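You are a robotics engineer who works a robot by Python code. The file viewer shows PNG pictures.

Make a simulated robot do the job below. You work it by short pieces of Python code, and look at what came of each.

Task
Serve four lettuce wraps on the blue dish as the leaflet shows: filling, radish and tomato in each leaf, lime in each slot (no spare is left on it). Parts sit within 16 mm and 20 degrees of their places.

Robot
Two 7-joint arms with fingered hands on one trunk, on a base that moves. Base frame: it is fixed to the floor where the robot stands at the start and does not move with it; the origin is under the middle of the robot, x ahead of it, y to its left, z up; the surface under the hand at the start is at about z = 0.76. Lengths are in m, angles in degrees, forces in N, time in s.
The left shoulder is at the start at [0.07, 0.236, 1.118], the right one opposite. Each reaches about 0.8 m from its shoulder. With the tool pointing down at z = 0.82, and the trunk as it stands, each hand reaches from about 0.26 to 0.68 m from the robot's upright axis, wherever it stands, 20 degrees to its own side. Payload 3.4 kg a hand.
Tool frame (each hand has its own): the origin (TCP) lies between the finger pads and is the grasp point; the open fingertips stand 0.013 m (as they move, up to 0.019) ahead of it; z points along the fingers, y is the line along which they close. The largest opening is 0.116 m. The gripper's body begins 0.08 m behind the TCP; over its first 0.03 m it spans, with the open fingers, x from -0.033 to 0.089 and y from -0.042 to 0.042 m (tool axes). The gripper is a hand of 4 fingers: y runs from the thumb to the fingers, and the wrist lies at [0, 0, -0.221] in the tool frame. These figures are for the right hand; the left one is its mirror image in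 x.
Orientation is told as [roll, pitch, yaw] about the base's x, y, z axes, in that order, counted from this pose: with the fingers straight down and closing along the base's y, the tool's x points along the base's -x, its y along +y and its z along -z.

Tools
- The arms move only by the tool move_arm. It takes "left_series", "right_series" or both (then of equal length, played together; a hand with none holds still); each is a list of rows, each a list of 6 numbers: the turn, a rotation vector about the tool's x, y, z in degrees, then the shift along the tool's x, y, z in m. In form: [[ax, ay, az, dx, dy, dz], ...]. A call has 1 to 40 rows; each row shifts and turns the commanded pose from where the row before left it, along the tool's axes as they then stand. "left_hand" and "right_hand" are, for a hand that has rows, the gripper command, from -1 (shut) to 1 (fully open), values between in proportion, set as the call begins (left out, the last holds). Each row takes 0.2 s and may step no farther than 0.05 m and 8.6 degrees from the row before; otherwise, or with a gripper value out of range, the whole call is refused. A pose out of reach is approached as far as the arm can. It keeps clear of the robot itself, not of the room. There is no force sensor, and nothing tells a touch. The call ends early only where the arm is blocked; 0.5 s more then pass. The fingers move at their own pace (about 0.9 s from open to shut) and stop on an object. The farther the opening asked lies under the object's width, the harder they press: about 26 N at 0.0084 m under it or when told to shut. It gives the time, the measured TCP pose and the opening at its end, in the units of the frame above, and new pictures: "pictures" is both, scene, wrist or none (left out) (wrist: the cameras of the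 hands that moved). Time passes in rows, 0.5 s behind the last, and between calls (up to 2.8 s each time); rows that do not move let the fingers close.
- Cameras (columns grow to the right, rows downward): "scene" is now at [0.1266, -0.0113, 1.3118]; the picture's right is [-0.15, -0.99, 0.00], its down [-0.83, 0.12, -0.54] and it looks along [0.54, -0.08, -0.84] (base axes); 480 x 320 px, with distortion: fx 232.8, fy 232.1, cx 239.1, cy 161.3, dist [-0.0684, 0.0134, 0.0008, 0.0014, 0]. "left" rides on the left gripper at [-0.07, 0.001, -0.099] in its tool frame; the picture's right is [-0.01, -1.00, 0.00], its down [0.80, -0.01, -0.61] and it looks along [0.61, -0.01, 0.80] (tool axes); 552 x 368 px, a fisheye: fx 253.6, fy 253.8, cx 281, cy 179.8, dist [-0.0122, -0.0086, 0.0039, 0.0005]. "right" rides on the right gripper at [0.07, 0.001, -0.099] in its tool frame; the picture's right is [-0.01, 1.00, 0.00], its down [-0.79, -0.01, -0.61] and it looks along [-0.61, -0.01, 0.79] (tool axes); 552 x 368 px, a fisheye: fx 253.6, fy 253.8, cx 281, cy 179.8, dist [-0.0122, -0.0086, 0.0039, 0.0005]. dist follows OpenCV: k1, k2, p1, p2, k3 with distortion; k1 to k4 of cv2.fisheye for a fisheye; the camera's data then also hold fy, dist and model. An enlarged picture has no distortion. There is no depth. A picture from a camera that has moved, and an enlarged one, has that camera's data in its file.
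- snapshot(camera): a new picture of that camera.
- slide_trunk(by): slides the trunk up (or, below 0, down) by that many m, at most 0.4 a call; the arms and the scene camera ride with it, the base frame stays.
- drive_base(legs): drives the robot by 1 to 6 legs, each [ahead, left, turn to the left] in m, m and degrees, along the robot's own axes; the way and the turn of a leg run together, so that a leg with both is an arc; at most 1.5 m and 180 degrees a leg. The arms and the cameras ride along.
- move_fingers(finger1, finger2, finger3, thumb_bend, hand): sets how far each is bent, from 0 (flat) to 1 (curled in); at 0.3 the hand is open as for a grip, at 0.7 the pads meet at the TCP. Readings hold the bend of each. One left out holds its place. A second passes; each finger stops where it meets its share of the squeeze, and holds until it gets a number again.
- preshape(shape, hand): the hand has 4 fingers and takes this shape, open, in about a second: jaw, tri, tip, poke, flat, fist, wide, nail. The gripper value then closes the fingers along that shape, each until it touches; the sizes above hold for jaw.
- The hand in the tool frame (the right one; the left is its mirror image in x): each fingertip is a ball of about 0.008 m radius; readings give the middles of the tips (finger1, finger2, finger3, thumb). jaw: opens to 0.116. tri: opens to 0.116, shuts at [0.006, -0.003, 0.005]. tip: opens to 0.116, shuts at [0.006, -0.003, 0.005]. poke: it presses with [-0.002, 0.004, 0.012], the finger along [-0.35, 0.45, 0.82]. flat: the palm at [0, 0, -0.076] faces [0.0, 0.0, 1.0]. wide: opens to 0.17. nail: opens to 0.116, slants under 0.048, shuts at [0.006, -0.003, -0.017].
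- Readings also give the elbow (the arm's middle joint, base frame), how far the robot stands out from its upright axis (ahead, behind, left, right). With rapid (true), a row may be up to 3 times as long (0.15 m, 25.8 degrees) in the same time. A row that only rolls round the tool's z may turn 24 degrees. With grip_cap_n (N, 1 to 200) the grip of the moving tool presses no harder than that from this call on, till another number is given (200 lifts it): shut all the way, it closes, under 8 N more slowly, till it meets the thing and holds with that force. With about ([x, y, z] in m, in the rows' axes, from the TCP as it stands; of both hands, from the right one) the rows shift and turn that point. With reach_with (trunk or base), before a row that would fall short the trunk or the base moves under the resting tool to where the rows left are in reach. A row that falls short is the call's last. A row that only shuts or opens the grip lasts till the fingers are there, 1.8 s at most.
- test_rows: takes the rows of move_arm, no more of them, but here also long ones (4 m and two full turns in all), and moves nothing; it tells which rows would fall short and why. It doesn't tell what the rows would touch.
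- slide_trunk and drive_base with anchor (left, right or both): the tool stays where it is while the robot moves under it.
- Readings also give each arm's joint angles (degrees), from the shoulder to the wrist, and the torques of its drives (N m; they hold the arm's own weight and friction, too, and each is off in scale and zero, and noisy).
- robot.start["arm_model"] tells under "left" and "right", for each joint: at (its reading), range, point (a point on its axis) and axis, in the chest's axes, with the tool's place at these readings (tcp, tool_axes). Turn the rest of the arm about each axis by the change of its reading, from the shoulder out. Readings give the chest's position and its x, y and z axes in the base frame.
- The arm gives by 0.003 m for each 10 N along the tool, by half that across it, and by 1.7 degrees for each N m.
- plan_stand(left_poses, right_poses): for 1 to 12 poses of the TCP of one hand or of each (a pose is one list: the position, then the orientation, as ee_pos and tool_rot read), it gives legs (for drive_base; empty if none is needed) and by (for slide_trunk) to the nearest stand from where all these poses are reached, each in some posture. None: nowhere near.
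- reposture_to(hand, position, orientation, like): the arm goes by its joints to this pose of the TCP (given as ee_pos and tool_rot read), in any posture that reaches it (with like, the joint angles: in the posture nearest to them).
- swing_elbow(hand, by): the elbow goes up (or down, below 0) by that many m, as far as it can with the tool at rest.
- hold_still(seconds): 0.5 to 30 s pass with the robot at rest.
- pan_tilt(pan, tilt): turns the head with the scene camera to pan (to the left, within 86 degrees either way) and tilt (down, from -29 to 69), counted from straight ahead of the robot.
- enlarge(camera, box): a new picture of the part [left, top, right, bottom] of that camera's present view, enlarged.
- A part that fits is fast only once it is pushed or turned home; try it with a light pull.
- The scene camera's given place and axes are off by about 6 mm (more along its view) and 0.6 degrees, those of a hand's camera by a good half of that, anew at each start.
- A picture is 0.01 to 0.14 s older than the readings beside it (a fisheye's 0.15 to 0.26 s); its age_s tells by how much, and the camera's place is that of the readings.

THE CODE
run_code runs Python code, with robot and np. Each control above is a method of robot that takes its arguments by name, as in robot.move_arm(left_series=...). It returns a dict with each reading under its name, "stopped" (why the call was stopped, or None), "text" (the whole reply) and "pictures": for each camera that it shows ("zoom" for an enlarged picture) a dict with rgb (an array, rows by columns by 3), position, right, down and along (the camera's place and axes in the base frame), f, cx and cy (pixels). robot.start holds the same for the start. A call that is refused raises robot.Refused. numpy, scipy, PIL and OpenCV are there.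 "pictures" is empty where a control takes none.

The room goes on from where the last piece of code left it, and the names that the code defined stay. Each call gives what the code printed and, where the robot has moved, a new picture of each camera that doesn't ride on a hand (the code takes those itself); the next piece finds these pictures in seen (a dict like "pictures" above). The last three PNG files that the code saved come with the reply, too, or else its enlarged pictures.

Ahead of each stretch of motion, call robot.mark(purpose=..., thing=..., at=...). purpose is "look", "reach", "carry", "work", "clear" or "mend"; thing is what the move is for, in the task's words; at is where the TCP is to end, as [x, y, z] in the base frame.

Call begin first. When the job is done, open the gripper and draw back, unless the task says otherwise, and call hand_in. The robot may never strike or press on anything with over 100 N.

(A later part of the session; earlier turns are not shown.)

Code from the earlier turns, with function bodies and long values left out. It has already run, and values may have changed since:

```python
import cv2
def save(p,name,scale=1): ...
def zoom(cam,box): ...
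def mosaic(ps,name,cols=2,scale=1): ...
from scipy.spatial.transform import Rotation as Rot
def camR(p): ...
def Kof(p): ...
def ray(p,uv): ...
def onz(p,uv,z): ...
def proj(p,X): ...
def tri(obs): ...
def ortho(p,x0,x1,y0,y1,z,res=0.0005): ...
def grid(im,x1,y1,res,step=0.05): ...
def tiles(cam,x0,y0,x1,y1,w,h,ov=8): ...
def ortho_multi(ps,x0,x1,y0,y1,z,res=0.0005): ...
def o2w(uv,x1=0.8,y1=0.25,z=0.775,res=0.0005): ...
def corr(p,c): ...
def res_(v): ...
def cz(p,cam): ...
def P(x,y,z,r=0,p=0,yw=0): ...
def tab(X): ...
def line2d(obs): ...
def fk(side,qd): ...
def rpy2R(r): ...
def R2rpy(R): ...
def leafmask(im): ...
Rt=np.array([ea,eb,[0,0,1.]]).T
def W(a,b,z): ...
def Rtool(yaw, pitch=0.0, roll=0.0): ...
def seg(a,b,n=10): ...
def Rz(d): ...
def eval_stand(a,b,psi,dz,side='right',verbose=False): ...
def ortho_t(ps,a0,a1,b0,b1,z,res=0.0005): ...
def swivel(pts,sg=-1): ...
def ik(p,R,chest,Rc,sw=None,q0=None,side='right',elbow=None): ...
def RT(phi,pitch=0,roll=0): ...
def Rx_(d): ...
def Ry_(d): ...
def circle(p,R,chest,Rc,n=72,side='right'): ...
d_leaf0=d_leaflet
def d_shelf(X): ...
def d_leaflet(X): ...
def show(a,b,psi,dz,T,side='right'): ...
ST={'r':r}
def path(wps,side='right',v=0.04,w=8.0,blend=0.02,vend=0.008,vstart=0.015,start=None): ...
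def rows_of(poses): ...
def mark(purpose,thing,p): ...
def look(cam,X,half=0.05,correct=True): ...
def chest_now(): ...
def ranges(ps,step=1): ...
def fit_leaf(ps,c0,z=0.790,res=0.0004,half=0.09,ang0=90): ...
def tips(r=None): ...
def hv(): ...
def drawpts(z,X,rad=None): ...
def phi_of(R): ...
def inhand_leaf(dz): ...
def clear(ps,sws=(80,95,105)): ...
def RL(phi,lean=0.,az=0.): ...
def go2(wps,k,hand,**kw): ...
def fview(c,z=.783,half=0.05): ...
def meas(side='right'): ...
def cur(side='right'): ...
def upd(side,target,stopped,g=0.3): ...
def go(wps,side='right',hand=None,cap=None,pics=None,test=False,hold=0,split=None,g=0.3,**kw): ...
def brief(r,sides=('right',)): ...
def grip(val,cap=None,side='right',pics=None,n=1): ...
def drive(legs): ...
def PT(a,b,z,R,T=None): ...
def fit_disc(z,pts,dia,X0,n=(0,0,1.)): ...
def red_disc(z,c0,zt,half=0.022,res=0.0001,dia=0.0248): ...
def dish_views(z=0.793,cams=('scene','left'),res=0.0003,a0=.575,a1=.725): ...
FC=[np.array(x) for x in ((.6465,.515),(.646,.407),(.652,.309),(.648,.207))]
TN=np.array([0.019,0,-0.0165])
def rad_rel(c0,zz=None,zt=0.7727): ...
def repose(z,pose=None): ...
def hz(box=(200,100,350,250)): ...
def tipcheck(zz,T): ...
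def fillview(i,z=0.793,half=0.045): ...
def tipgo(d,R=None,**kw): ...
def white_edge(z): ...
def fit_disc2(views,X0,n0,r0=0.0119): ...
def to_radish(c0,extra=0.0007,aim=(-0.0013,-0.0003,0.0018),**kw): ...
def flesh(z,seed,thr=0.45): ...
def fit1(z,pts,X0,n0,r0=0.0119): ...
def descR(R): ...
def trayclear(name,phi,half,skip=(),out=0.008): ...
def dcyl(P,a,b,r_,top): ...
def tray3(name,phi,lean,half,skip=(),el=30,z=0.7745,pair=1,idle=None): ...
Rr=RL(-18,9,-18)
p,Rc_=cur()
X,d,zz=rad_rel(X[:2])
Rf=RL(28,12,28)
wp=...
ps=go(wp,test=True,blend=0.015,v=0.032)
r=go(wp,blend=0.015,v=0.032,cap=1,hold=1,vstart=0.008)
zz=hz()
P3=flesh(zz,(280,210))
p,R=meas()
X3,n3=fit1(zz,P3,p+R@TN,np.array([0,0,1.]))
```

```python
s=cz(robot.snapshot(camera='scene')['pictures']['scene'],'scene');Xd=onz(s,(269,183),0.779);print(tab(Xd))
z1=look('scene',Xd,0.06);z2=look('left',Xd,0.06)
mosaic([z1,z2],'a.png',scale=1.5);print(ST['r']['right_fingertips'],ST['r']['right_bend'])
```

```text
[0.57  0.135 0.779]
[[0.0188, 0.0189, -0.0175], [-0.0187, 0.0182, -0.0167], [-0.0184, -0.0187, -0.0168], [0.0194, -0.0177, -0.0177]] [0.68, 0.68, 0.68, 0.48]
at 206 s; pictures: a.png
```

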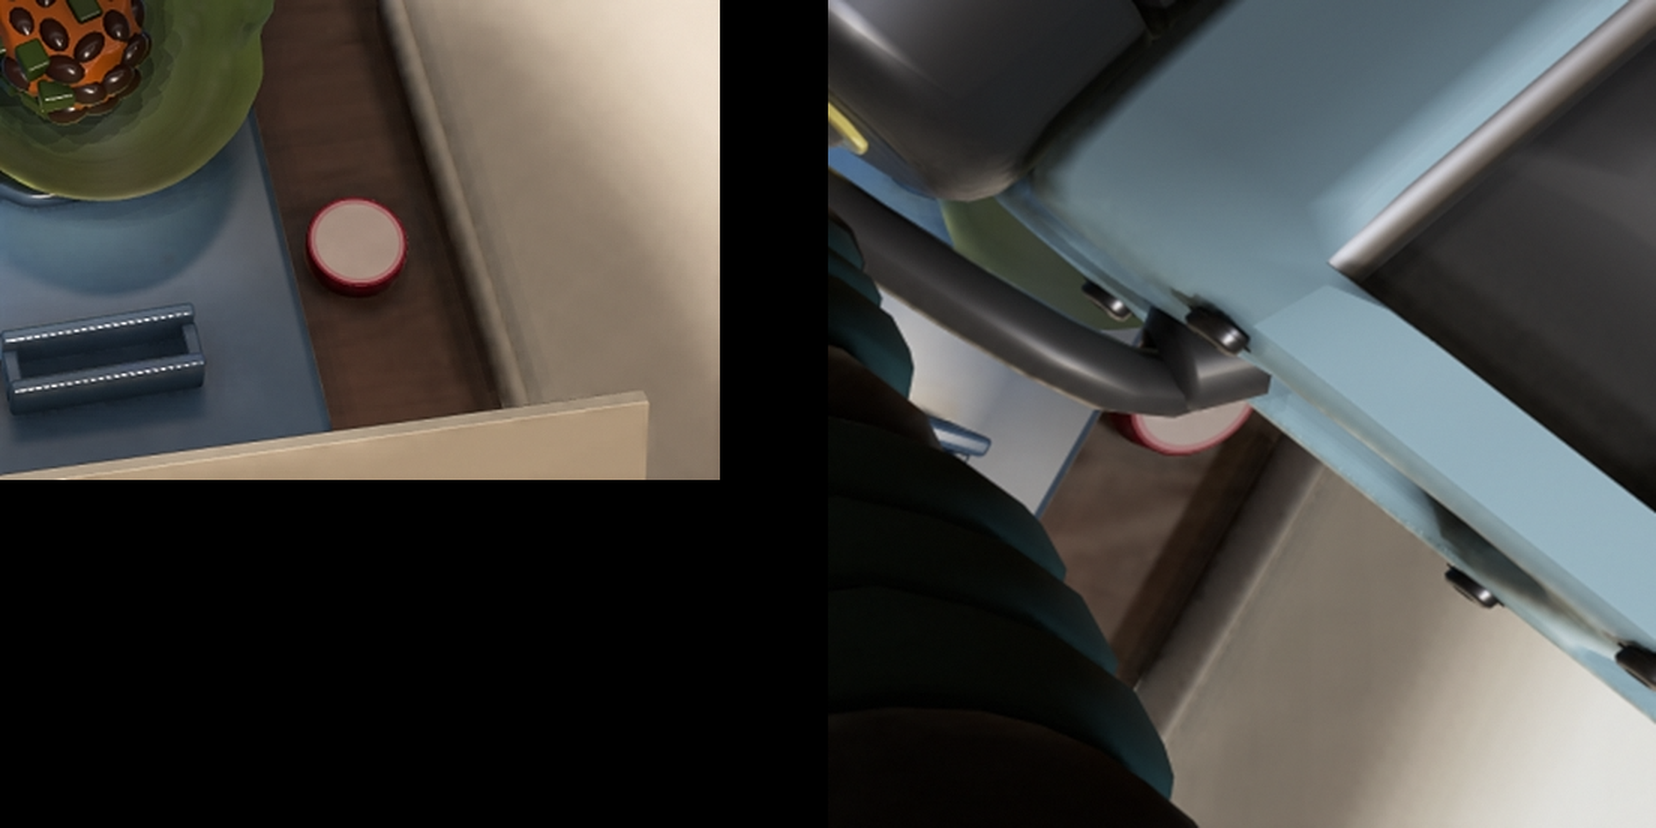

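```python
TJ=np.array([0.019,0,0.005]);TF=np.array([-0.019,0,0.005])
def Rax(R,axis_t,deg): return Rot.from_rotvec(W(*axis_t)/np.linalg.norm(axis_t)*np.radians(deg)).as_matrix()@R
def lean2(R,deg,az): return Rax(R,(np.sin(np.radians(az)),-np.cos(np.radians(az)),0),deg)
def shelfclr(ps,sws=(70,90,110)):
    ch,Rc=chest_now();out=[]
    for s_ in sws:
        m=9;ml=9;q=None
        for p,R in ps:
            c=circle(p,R,ch,Rc)
            if c is None: print('out');continue
            k=np.argmin(abs(c['sw']-s_));E=c['E'][k];Wr=c['W'];t=np.linspace(0,1,25)[:,None]
            P=np.r_[Wr+t*(E-Wr),Wr+t*(p-0.1*R[:,2]-Wr),E+t*(c['S']-E)];rad=np.r_[np.where(t[:,0]<0.12,0.048,np.where(t[:,0]>0.85,0.07,0.042)),np.full(25,0.048),np.full(25,0.06)]
            m=min(m,(d_shelf(P)-rad).min());ml=min(ml,(d_leaf0(P)-rad).min());q=c['Q'][k]
        out.append('sw %d shelf %.3f leaflet %.3f qend %s L %.3f'%(s_,m,ml,q.round(0),c['L']))
    print('\n'.join(out))
nL=W(0.204,0.761,0.616);CL=W(0.6652,0.2247,0.7928)
Rg=lean2(RL(73,30,253),7,-17)
print('disc normal in tool',(Rg.T@nL).round(3))
pg=CL-Rg@TF
Rpre=lean2(RL(55,6,235),9,0)
wpA=[PT(0.648,0.405,0.830,RL(30,12,25)),(W(0.61,0.30,0.842),Rpre)]
psA=go(wpA,test=True,blend=0.012);shelfclr(psA)
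Rhv=lean2(RL(73,30,253),9,-17);hv=(pg-Rg[:,2]*0.012+[0,0,0.010],Rg)
wpB=[(pg+W(-0.025,0.012,0.036),Rhv),hv,(pg,Rg)]
psB=path(wpB,start=wpA[-1],blend=0.01);shelfclr(psB)
print(robot.test_rows(right_series=rows_of(psA)+rows_of(psB))['text'][:200])
for p,R in psB: print(tab(p+R@TF).round(3),tab(p-0.2215*R[:,2]).round(3))
```

```text
disc normal in tool [-0.375 -0.048 -0.926]
7 rows: every row is in reach
sw 70 shelf 0.028 leaflet 0.045 qend [  54.   27.  -80.   88. -129.   86.  113.] L 0.455
sw 90 shelf 0.028 leaflet 0.072 qend [  70.   26. -101.   88. -115.   75.  120.] L 0.455
sw 110 shelf 0.028 leaflet 0.095 qend [  85.   21. -121.   88. -101.   62.  124.] L 0.455
sw 70 shelf 0.009 leaflet 0.045 qend [  54.   12.  -78.   50. -134.   98.   76.] L 0.547
sw 90 shelf 0.008 leaflet 0.072 qend [  63.   12.  -98.   50. -116.   91.   81.] L 0.547
sw 110 shelf 0.006 leaflet 0.096 qend [  72.    9. -118.   50.  -97.   84.   83.] L 0.547
every row is in reach
right fingertips at the last pose, as now bent (base frame): [[0.661, 0.113, 0.829], [0.678, 0.141, 0.809], [0.711, 0.125, 0.814], [0.694, 0.098, 0.833]]
[0.621 0.315 0.837] [0.589 0.319 1.062]
[0.624 0.305 0.836] [0.597 0.322 1.061]
[0.628 0.289 0.834] [0.608 0.326 1.057]
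[0.633 0.27  0.832] [0.621 0.331 1.05 ]
[0.637 0.253 0.83 ] [0.631 0.335 1.042]
[0.641 0.238 0.829] [0.638 0.338 1.033]
[0.659 0.232 0.817] [0.662 0.333 1.021]
[0.665 0.228 0.803] [0.67  0.328 1.007]
[0.665 0.225 0.793] [0.67  0.325 0.997]
at 206 s; pictures: scene
```

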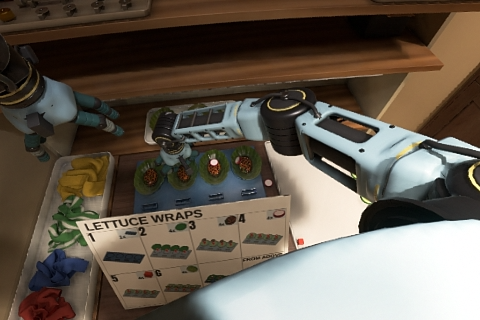

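```python
Rg=lean2(RL(72,31,252),8,-18);pg=CL-Rg@TF
Rhv=lean2(RL(72,31,252),11,-18)
wpB=[(W(0.640,0.240,0.828)-Rhv@TF,Rhv),(W(0.660,0.228,0.815)-Rhv@TF,Rhv)]
shelfclr(path(wpB+[(pg,Rg)],start=wpA[-1],blend=0.008),sws=(90,))
mark('mend','radish in leaf 3',pg)
r=go(wpA,blend=0.012,vstart=0.008)
r=robot.preshape(shape='jaw',hand='right');ST['r']=r;print(r['right_fingertips'])
r=go(wpB,blend=0.008,hand=-0.42,cap=200,hold=1,v=0.03,vstart=0.006)
print(r['right_fingertips'])
w=repose(robot.snapshot(camera='right')['pictures']['right'])
zz=hz((200,130,360,290));zs=look('scene',CL,0.06)
mosaic([w,zz,zs],'a.png',cols=3)
```

```text
sw 90 shelf 0.018 leaflet 0.070 qend [  63.   11.  -98.   48. -116.   92.   82.] L 0.550
8 rows; err mm [ 1.4 -3.2 -1.3] deg [-0.2 -0.2 -0.1] swivel 98
  t 207.8  right [0.6114 0.2968 0.8407] gap 0.021 q [75.7, 25.6, -109.1, 88.9, -110.4, 69.7, 122.5] elbow [0.534 0.044 1.197]
[[0.0185, 0.0637, 0.0053], [-0.0192, 0.0634, 0.0056], [-0.0184, -0.0625, 0.0044], [0.0187, -0.0643, 0.0045]]
9 rows; err mm [ 0.9 -1.6  0.1] deg [-0.   0.2 -0.1] swivel 107
  t 211.0  right [0.6541 0.2142 0.8289] gap 0.0342 q [73.6, 11.8, -115.4, 58.7, -101.9, 87.9, 91.4] elbow [0.527 0.113 1.179]
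[[0.0189, 0.0239, 0.0049], [-0.0191, 0.0245, 0.005], [-0.0194, -0.0238, 0.0048], [0.0187, -0.0251, 0.0036]]
at 211 s; pictures: scene, a.png
```

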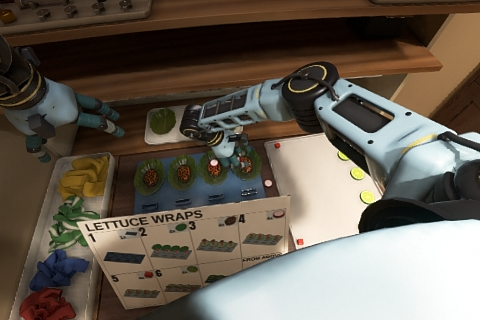

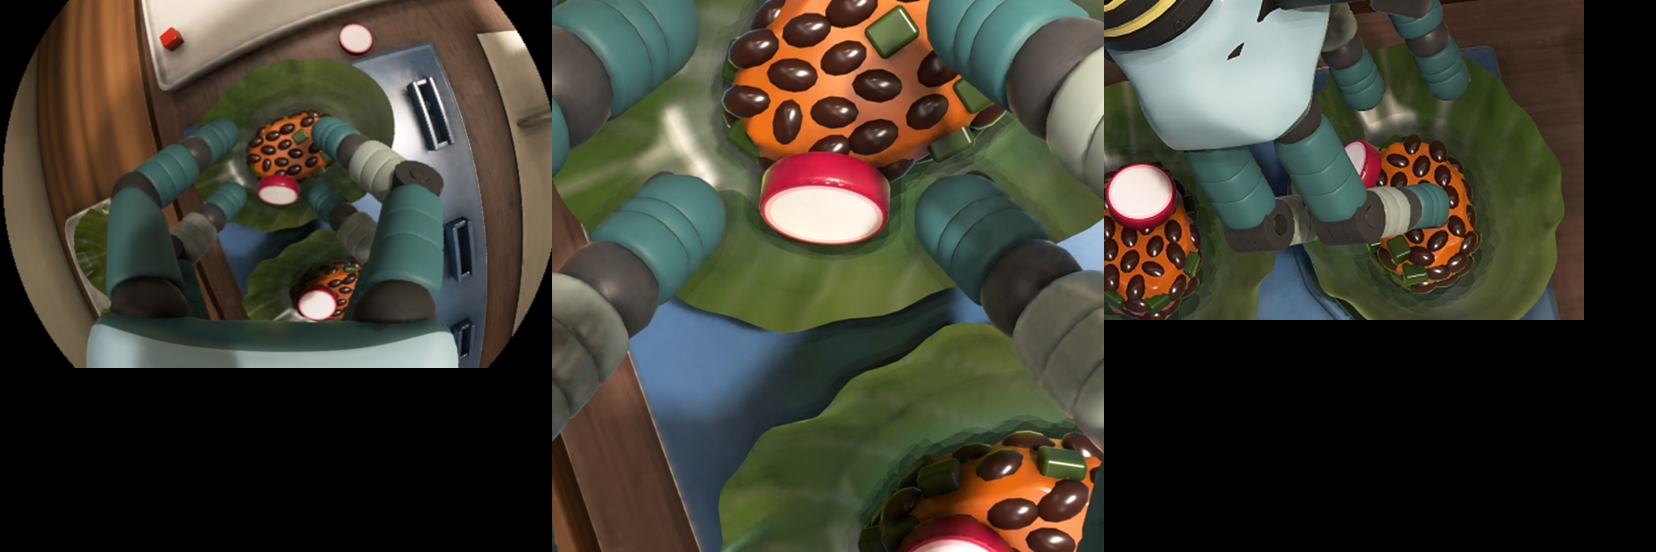

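```python
zz=hz((245,155,315,225));P3=flesh(zz,proj(zz,W(.666,.227,.795)));X3,n3=fit1(zz,P3,W(.666,.227,.795),nL)
def drawdisc(z,X,n,r_,t,im=None):
    im=np.array(z['rgb']).astype(np.uint8) if im is None else im
    u=np.cross(n,[1,0,0.1]);u/=np.linalg.norm(u);v=np.cross(n,u);a=np.radians(np.arange(0,360,6))[:,None]
    for d,rr in t:
        for uv in proj(z,X-n*d+rr*(np.cos(a)*u+np.sin(a)*v)): cv2.circle(im,(int(round(uv[0])),int(round(uv[1]))),1,(0,255,255),-1)
    return im
im=drawdisc(zz,X3,n3,0.0119,[(0,0.0119),(0.007,0.0122)])
p,R=meas();print('mid in tool',((R.T@(X3-0.0035*n3-p)-TF)*1000).round(1),'normal',(R.T@n3).round(3))
z2=hz((325,10,390,70));P4=flesh(z2,proj(z2,W(.578,.135,.767)),thr=0.4);X4,n4=fit1(z2,P4,W(.578,.135,.767),np.array([0,0,1.]))
z3=hz((385,55,485,170));im3=grid(ortho_t([z3],0.525,0.575,0.17,0.25,0.784,0.00015),0.575,0.25,0.00015,0.01)
mosaic([im,z2,im3],'a.png',cols=3)
```

```text
centre [0.666  0.2284 0.7953] tilt 51.7 az 74.9 res mm 0.04
mid in tool [-12.2  -0.2  18.8] normal [-0.352 -0.075 -0.933]
centre [0.5788 0.137  0.7672] tilt 0.4 az -173.4 res mm 0.04
at 211 s; pictures: a.png
```

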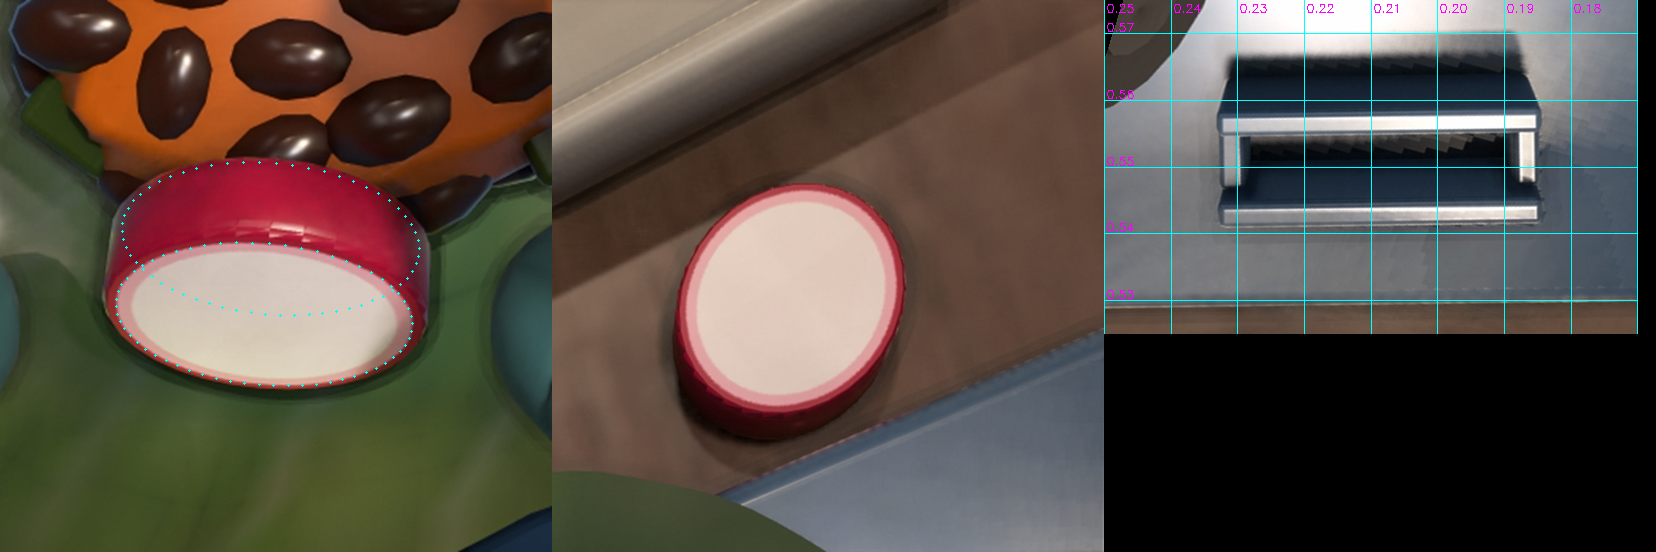

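```python
Cm=X3-0.0036*n3
p,R=meas();pc,Rc_=cur()
Rg=lean2(RL(73,31,253),8,-17)
pg=Cm+[0,0,0.0005]-Rg@TF+(pc-p)*0
r=go([(pg+W(-0.001,0.001,0.010),Rg),(pg,Rg)],blend=0.004,v=0.01,vend=0.003,vstart=0.005,hold=1,g=0)
zz=hz((245,170,315,240));p,R=meas();P3=flesh(zz,proj(zz,X3));X3,n3=fit1(zz,P3,X3,n3)
print('mid in tool',((R.T@(X3-0.0036*n3-p)-TF)*1000).round(1),'normal',(R.T@n3).round(3),r['right_fingertips'])
mosaic([hz((200,130,360,290)),look('scene',CL,0.05)],'a.png')
```

```text
4 rows; err mm [0.4 1.8 0.4] deg [-0.2 -0.2 -0.1] swivel 107
  t 212.0  right [0.6598 0.2149 0.8079] gap 0.0345 q [70.3, 8.8, -115.0, 49.9, -101.1, 85.7, 84.8] elbow [0.516 0.12  1.165]
centre [0.6655 0.2314 0.7922] tilt 55.5 az 76.0 res mm 0.04
mid in tool [-2.6  1.8  2.7] normal [-0.412 -0.037 -0.91 ] [[0.0189, 0.0253, 0.0053], [-0.0191, 0.0245, 0.005], [-0.0194, -0.0238, 0.0048], [0.0187, -0.0251, 0.0036]]
at 212 s; pictures: scene, a.png
```

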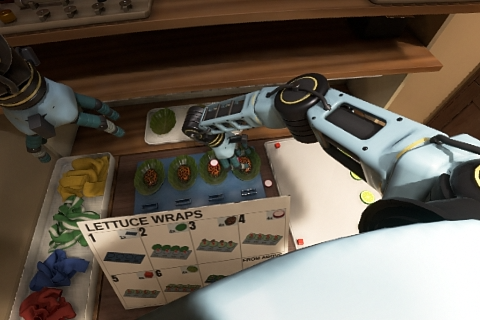

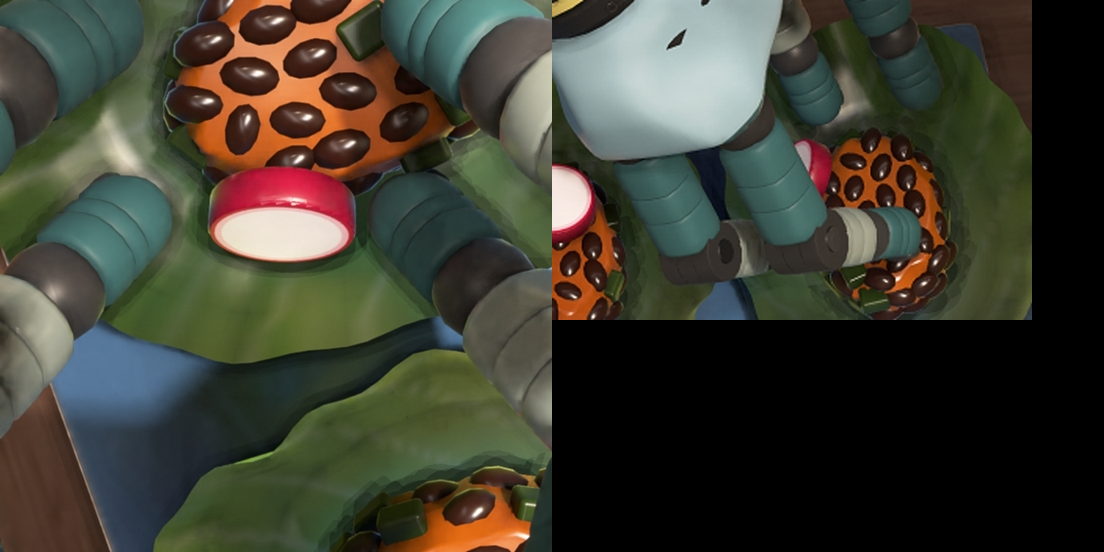

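```python
r=grip(-0.63,cap=1.2,n=3)
zz=hz((245,170,315,240));p,R=meas();P3=flesh(zz,proj(zz,X3));X3,n3=fit1(zz,P3,X3,n3)
print('mid in tool',((R.T@(X3-0.0036*n3-p)-TF)*1000).round(1),'normal',(R.T@n3).round(3))
mosaic([hz((200,130,360,290)),look('scene',CL,0.05)],'a.png')
```

```text
t 213.6  right [0.6598 0.2148 0.8078] gap 0.025 q [70.3, 8.8, -115.0, 50.0, -101.1, 85.6, 84.9] elbow [0.516 0.12  1.165]
   tips [[0.0187, 0.017, 0.004], [-0.0192, 0.0194, 0.0043], [-0.0185, -0.0196, 0.004], [0.0189, -0.0201, 0.0035]]
centre [0.6675 0.2307 0.7933] tilt 57.3 az 72.8 res mm 0.05
mid in tool [-2.  -0.2  1.8] normal [-0.448 -0.079 -0.891]
at 214 s; pictures: scene, a.png
```

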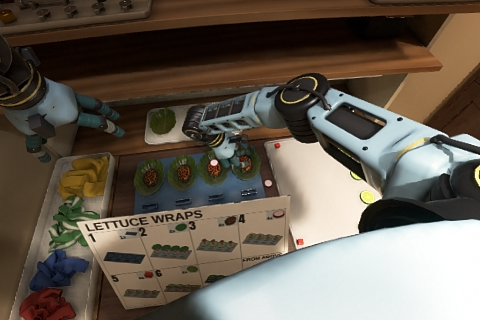

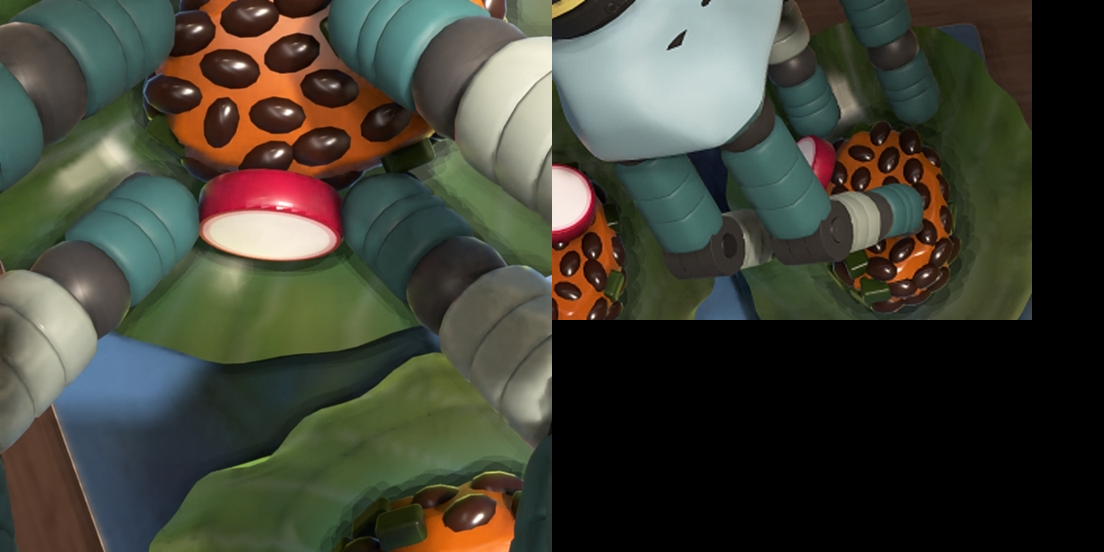

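```python
pc,Rc_=cur();t=tab(pc+Rc_@TF)
Rf=RL(5,9,5)
wp=[(W(t[0]-0.003,t[1]+0.001,0.814)-Rc_@TF,Rc_),(W(0.655,0.21,0.820)-RL(35,14,310)@TF,RL(35,14,310)),(W(0.658,0.204,0.816)-Rf@TF,Rf)]
ps=path(wp,blend=0.008);shelfclr(ps,sws=(100,))
mark('mend','radish onto filling 3',W(0.658,0.204,0.80)-Rf@TF)
r=go(wp,blend=0.008,cap=1,hold=1,vstart=0.005,v=0.03)
zz=hz((245,170,315,240));p,R=meas()
try:
    P3=flesh(zz,proj(zz,p+R@(TF+[-0.0036,0,-0.0014])));X3,n3=fit1(zz,P3,p+R@TF,R@np.array([-.448,-.08,-.89]))
    print('mid in tool',((R.T@(X3-0.0036*n3-p)-TF)*1000).round(1),'normal',(R.T@n3).round(3))
except Exception as e: print(e)
FC[3]=np.array([0.648,0.203])
def fillview2(i,z=0.793,half=0.045,box=(190,70,370,250),res=0.0002):
    zz=hz(box);c=FC[i]
    im=grid(ortho_t([zz],c[0]-half,c[0]+half,c[1]-half,c[1]+half,z,res),c[0]+half,c[1]+half,res,0.01)
    cv2.ellipse(im,((half/res,half/res),(0.034/res,0.052/res),0),(255,255,255),1)
    return im,zz
im,z5=fillview2(3)
mosaic([z5,im,look('scene',CL,0.05)],'a.png',cols=3);print(tab(tips()).round(4))
```

```text
sw 100 shelf 0.008 leaflet 0.083 qend [  72.   45. -108.   96. -119.   58.  164.] L 0.428
14 rows; err mm [ 0.7 -0.6 -0.6] deg [-0.2  0.   0.2] swivel 99
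  t 217.3  right [0.6392 0.2017 0.8174] gap 0.0248 q [71.2, 45.8, -107.7, 97.3, -119.1, 58.9, 164.3] elbow [ 0.504 -0.048  1.192]
centre [0.6622 0.2035 0.8162] tilt 121.2 az 179.8 res mm 0.04
mid in tool [-6.9 -0.5 -1.6] normal [0.922 0.081 0.378]
[[0.6199 0.217  0.8105]
 [0.6572 0.2242 0.8156]
 [0.6603 0.185  0.8159]
 [0.623  0.18   0.8111]]
at 217 s; pictures: scene, a.png
```

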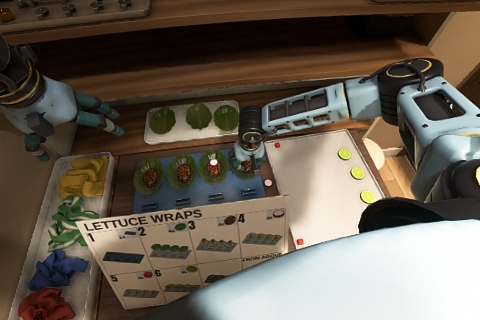

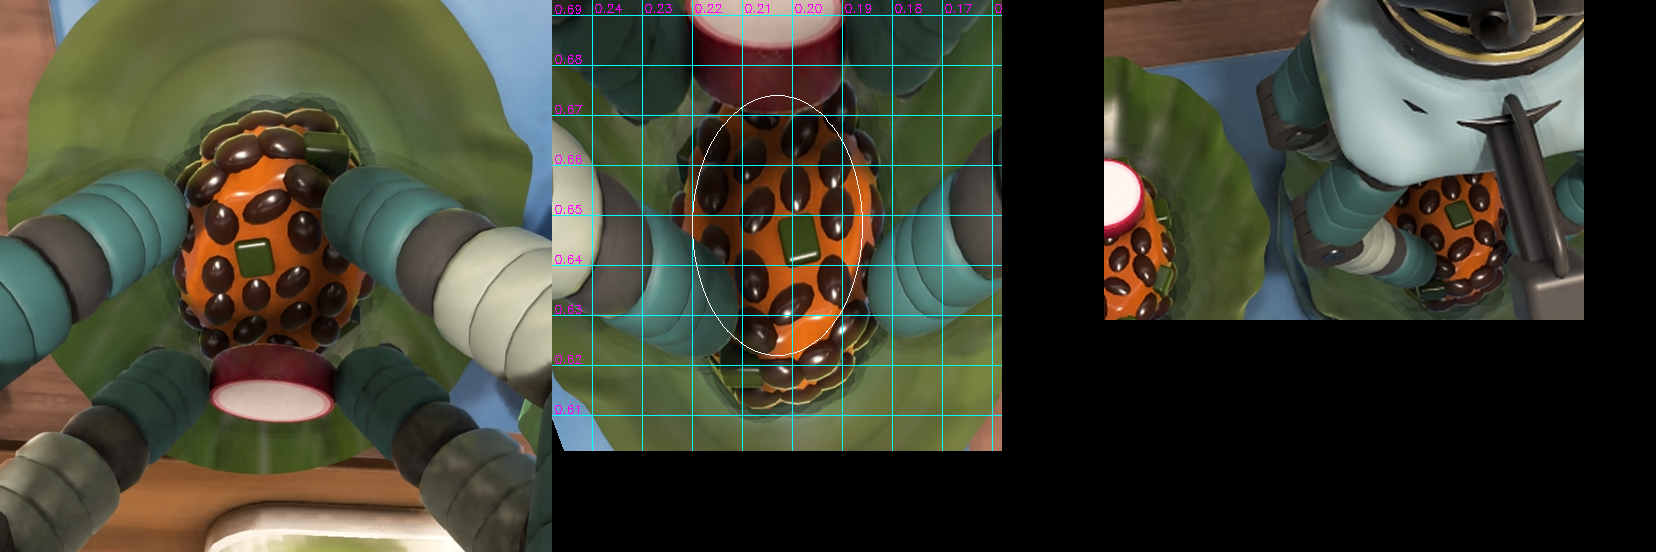

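```python
Rf=RL(2,12,2)
pc,Rc_=cur();p,R=meas()
r=go([(W(0.6560,0.2035,0.8030)-Rf@TF,Rf)],cap=1,hold=1,v=0.008,vstart=0.004,vend=0.002,g=0)
zz=hz((245,170,315,240));p,R=meas()
def fitbest(z,pts,X0,n0,r0=0.0119):
    import io,contextlib
    best=None
    for k in range(6):
        n_=Rot.from_rotvec(np.random.RandomState(k).randn(3)*0.15*(k>0)).apply(n0)
        with contextlib.redirect_stdout(io.StringIO()): X,n=fit1(z,pts,X0,n_,r0)
        if n@n0<0: n=-n
        if best is None or n@n0>best[1]@n0: best=(X,n)
    X,n=best;t=tab(n);print('centre',tab(X).round(4),'tilt %.1f az %.1f'%(np.degrees(np.arccos(t[2])),np.degrees(np.arctan2(t[1],t[0]))));return X,n
P3=flesh(zz,proj(zz,p+R@(TF+[-0.0036,0,-0.0014])));X3,n3=fitbest(zz,P3,p+R@(TF+[-0.0036,0,-0.0014]),R@np.array([-.35,-.0,-.93]))
print('mid in tool',((R.T@(X3-0.0036*n3-p)-TF)*1000).round(1),'normal',(R.T@n3).round(3))
im,z5=fillview2(3)
mosaic([z5,im,look('left',CL,0.05)],'a.png',cols=3);print(tab(tips()).round(4))
```

```text
4 rows; err mm [-0.4 -0.4  0.1] deg [-0.1  0.1  0.1] swivel 99
  t 218.3  right [0.636  0.2024 0.804 ] gap 0.0248 q [68.9, 45.1, -108.2, 97.7, -125.6, 57.9, 172.0] elbow [ 0.503 -0.043  1.181]
centre [0.6597 0.203  0.8044] tilt 13.6 az -15.5
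mid in tool [-2.9 -0.   2.7] normal [-0.393 -0.064 -0.91 ]
[[0.6179 0.2188 0.7962]
 [0.6552 0.2239 0.8033]
 [0.6562 0.1846 0.8034]
 [0.6189 0.1817 0.7967]]
at 218 s; pictures: scene, a.png
```

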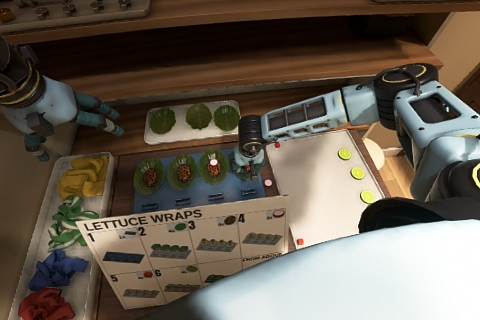

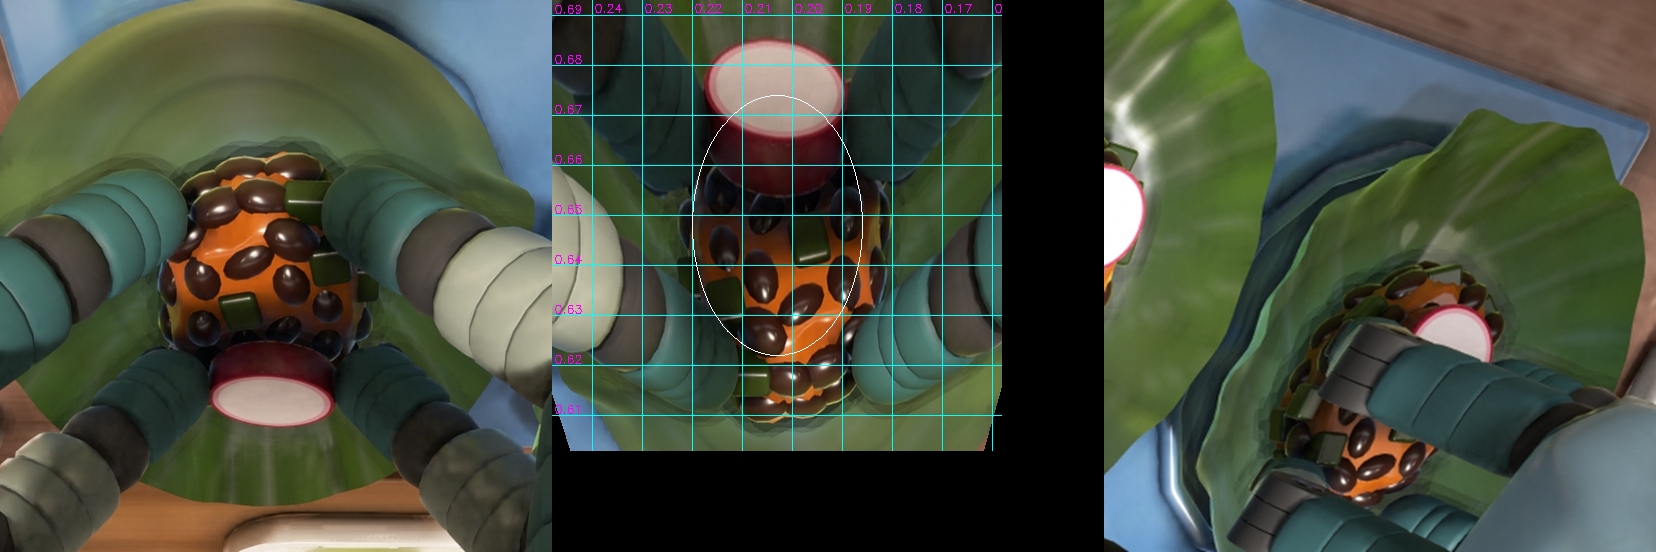

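```python
pc,Rc_=cur()
r=go([(pc+[0,0,-0.0018],Rc_)],cap=1,g=0)
mark('clear','radish',pc+[0,0,0.02])
r=grip(-0.46,n=3)
zz=hz((245,170,315,240));p,R=meas()
P3=flesh(zz,proj(zz,X3-[0,0,0.002]));X3,n3=fitbest(zz,P3,X3,np.array([0,0,1.]))
im,z5=fillview2(3)
mosaic([z5,im,look('left',CL,0.05)],'a.png',cols=3);print(tab(tips()).round(4))
```

```text
1 rows; err mm [ 0.7 -0.2  0.6] deg [-0.1  0.   0.1] swivel 99
  t 218.8  right [0.6371 0.2026 0.8027] gap 0.0248 q [68.8, 44.9, -108.2, 97.4, -125.7, 57.8, 172.0] elbow [ 0.504 -0.045  1.18 ]
  t 220.1  right [0.6364 0.201  0.8028] gap 0.0315 q [68.6, 45.0, -108.2, 97.4, -125.8, 57.7, 172.0] elbow [ 0.503 -0.043  1.178]
   tips [[0.018, 0.0225, 0.0042], [-0.0185, 0.0227, 0.0053], [-0.0183, -0.0239, 0.0051], [0.0199, -0.0236, 0.0038]]
centre [0.6587 0.2034 0.8039] tilt 2.4 az 104.3
[[0.6188 0.2228 0.7949]
 [0.6547 0.2244 0.8014]
 [0.6562 0.1778 0.8016]
 [0.6186 0.1767 0.795 ]]
at 220 s; pictures: scene, a.png
```

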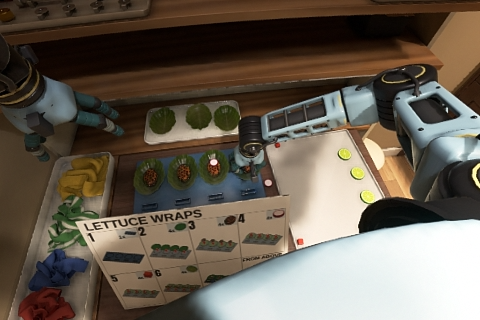

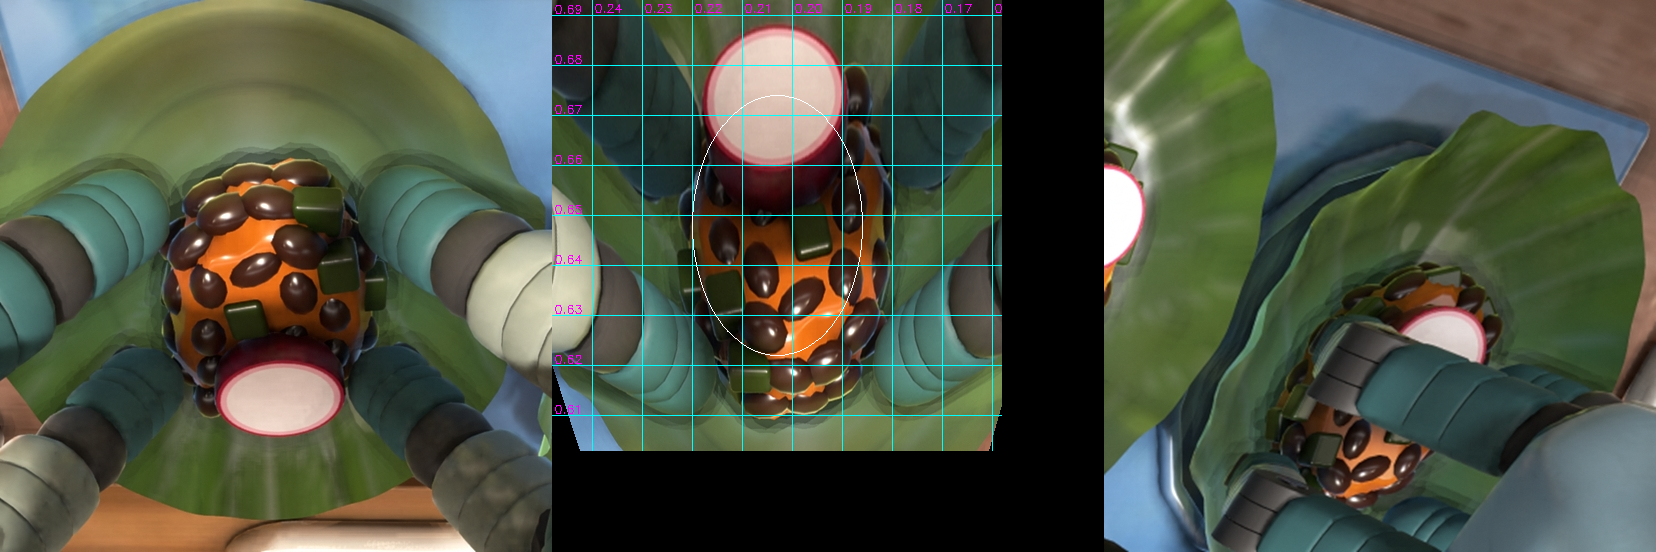

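```python
RP={3:(0.6587,0.2034),2:(0.6632,0.3053)}
pc,Rc_=cur();p,R=meas();t=tab(p+R@TF)
Rg=RL(84,13,264)
wp=[(W(t[0],t[1]+0.002,0.808)-Rc_@TF,Rc_),(W(t[0]-0.002,t[1]+0.002,0.826)-RL(5,8,2)@TF,RL(5,8,2)),(W(0.585,0.139,0.822)-RL(70,10,264)@TF,RL(70,10,264)),(W(0.577,0.136,0.784)-Rg@TF,Rg)]
ps=path(wp,blend=0.006,vstart=0.004);shelfclr(ps,sws=(100,))
mark('mend','radish on the table',W(0.5788,0.137,0.768)-Rg@TF)
r=go(wp,blend=0.006,vstart=0.004,hand=-0.38,split=4,hold=1,v=0.03)
def seerad(X0,T=TF,n0=(0,0,1.),half=38):
    p,R=meas();w=repose(robot.snapshot(camera='right')['pictures']['right']);uv=proj(w,X0).round().astype(int)
    zz=hz((int(uv[0]-half),int(uv[1]-half),int(uv[0]+half),int(uv[1]+half)))
    P=flesh(zz,proj(zz,X0));X,n=fitbest(zz,P,X0,np.array(n0,float))
    tm=p+R@T;print('top rel tips: table',(tab(X-tm)*1000).round(1),'tool',((R.T@(X-tm))*1000).round(1),'n tool',(R.T@n).round(3));return X,n,zz,w
X4,n4,zz,w=seerad(X4)
mosaic([w,zz,look('scene',X4,0.06)],'a.png',cols=3);print(tab(tips()).round(4))
```

```text
sw 100 shelf 0.044 leaflet 0.099 qend [  66.   50. -107.  100. -117.   71.   82.] L 0.416
15 rows; err mm [0.5 1.  0.3] deg [-0.  -0.1 -0.2] swivel 109
  t 224.1  right [0.5757 0.1197 0.7934] gap 0.0363 q [75.5, 47.3, -120.4, 100.1, -112.3, 65.4, 85.7] elbow [ 0.504 -0.056  1.203]
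centre [0.5807 0.1386 0.7656] tilt 0.6 az 167.5
top rel tips: table [  3.    1.6 -18.7] tool [-6.  -2.8 17.8] n tool [ 0.224  0.008 -0.975]
[[0.548  0.1033 0.7934]
 [0.5516 0.1395 0.7844]
 [0.6029 0.1335 0.7843]
 [0.5993 0.0979 0.7936]]
at 224 s; pictures: scene, a.png
```

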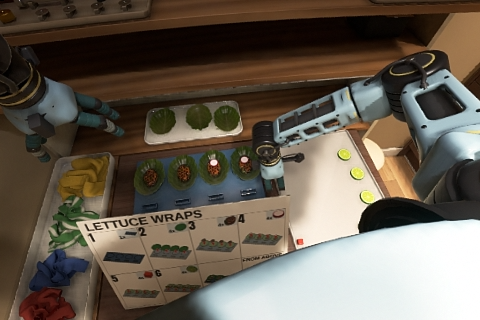

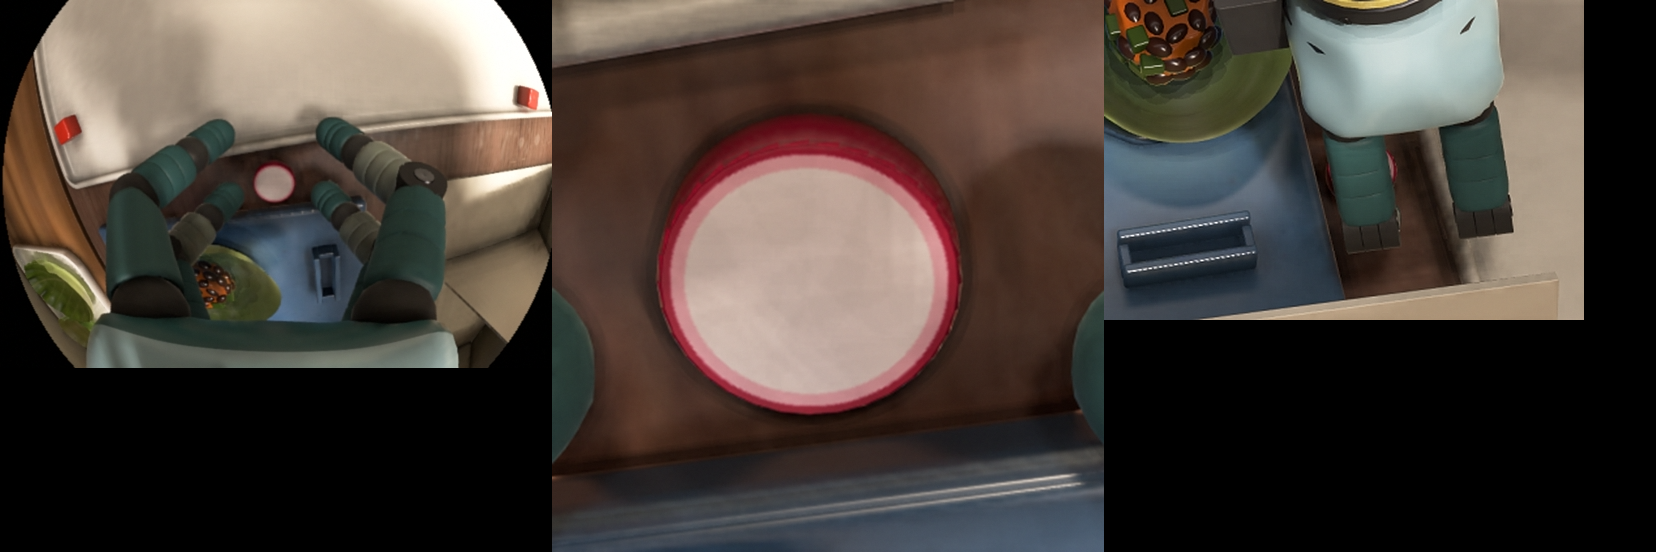

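```python
o=np.array(zz['position']);Xt=o+(X4-o)*(0.7672-o[2])/(X4[2]-o[2]);print(tab(Xt))
zrimA=hz((230,110,320,200))
pc,Rc_=cur();p,R=meas();d=Xt+[0,0,0.0010]-(p+R@TF)
r=go([(pc+[d[0],d[1],d[2]+0.006],Rc_),(pc+d,Rc_)],blend=0.004,v=0.008,vend=0.002,hold=1,g=0)
print(r['right_fingertips'],r['right_joint torques'])
X4,n4,zz,w=seerad(Xt)
zrimB=hz((230,110,320,200))
mosaic([w,zz,zrimA,zrimB],'a.png',cols=3);print(tab(tips()).round(4))
```

```text
[0.5805 0.1378 0.7672]
4 rows; err mm [-2.2 -0.1  2. ] deg [-0.1  0.1  0. ] swivel 109
  t 225.5  right [0.576  0.1198 0.7792] gap 0.0363 q [73.5, 45.7, -120.4, 97.0, -112.5, 63.9, 85.1] elbow [ 0.506 -0.05   1.197]
[[0.0195, 0.0244, 0.0038], [-0.0187, 0.0261, 0.0049], [-0.0183, -0.0255, 0.0052], [0.0187, -0.0258, 0.0042]] [8.92, 0.38, 3.98, 1.42, 0.1, -0.82, 0.11]
centre [0.5806 0.139  0.7674] tilt 0.3 az -151.7
top rel tips: table [ 2.8  1.9 -2.6] tool [-2.7 -2.6  2. ] n tool [ 0.229  0.005 -0.973]
[[0.5497 0.1026 0.78  ]
 [0.5518 0.1395 0.7702]
 [0.6031 0.1336 0.7699]
 [0.5997 0.098  0.7793]]
at 226 s; pictures: scene, a.png
```

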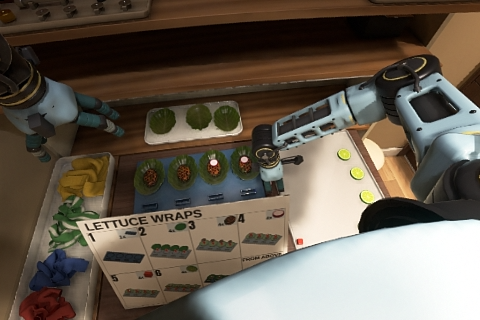

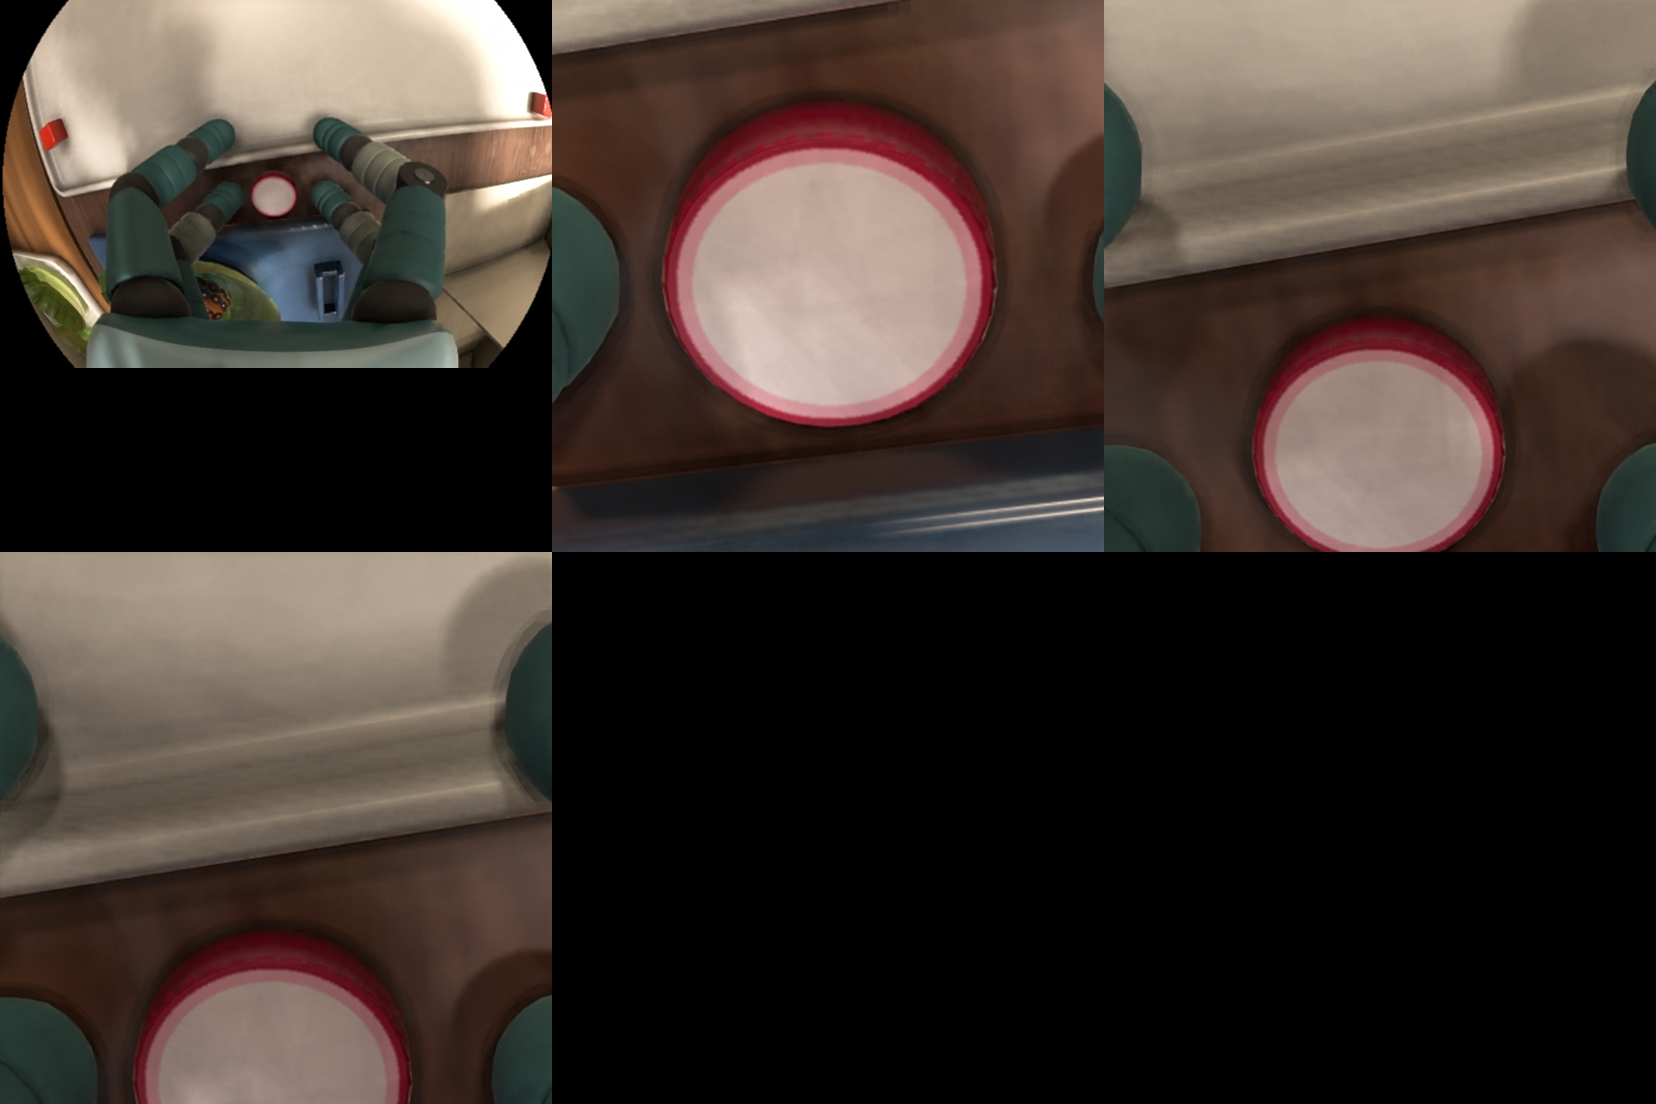

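```python
za=hz((190,100,250,160));zb=hz((300,100,360,160));zc=hz((190,165,250,225));zd=hz((300,165,360,225))
zs=look('scene',W(0.68,0.118,0.77),0.04);zl=look('left',W(0.56,0.115,0.775),0.04)
mosaic([za,zb,zs,zc,zd,zl],'a.png',cols=3)
print(tab(zs['position']),tab(zl['position']),tab(zrimB['position']))
```

```text
[0.2534 0.28   1.4541] [0.5899 0.5398 1.2575] [0.5685 0.0736 0.8914]
at 226 s; pictures: a.png
```

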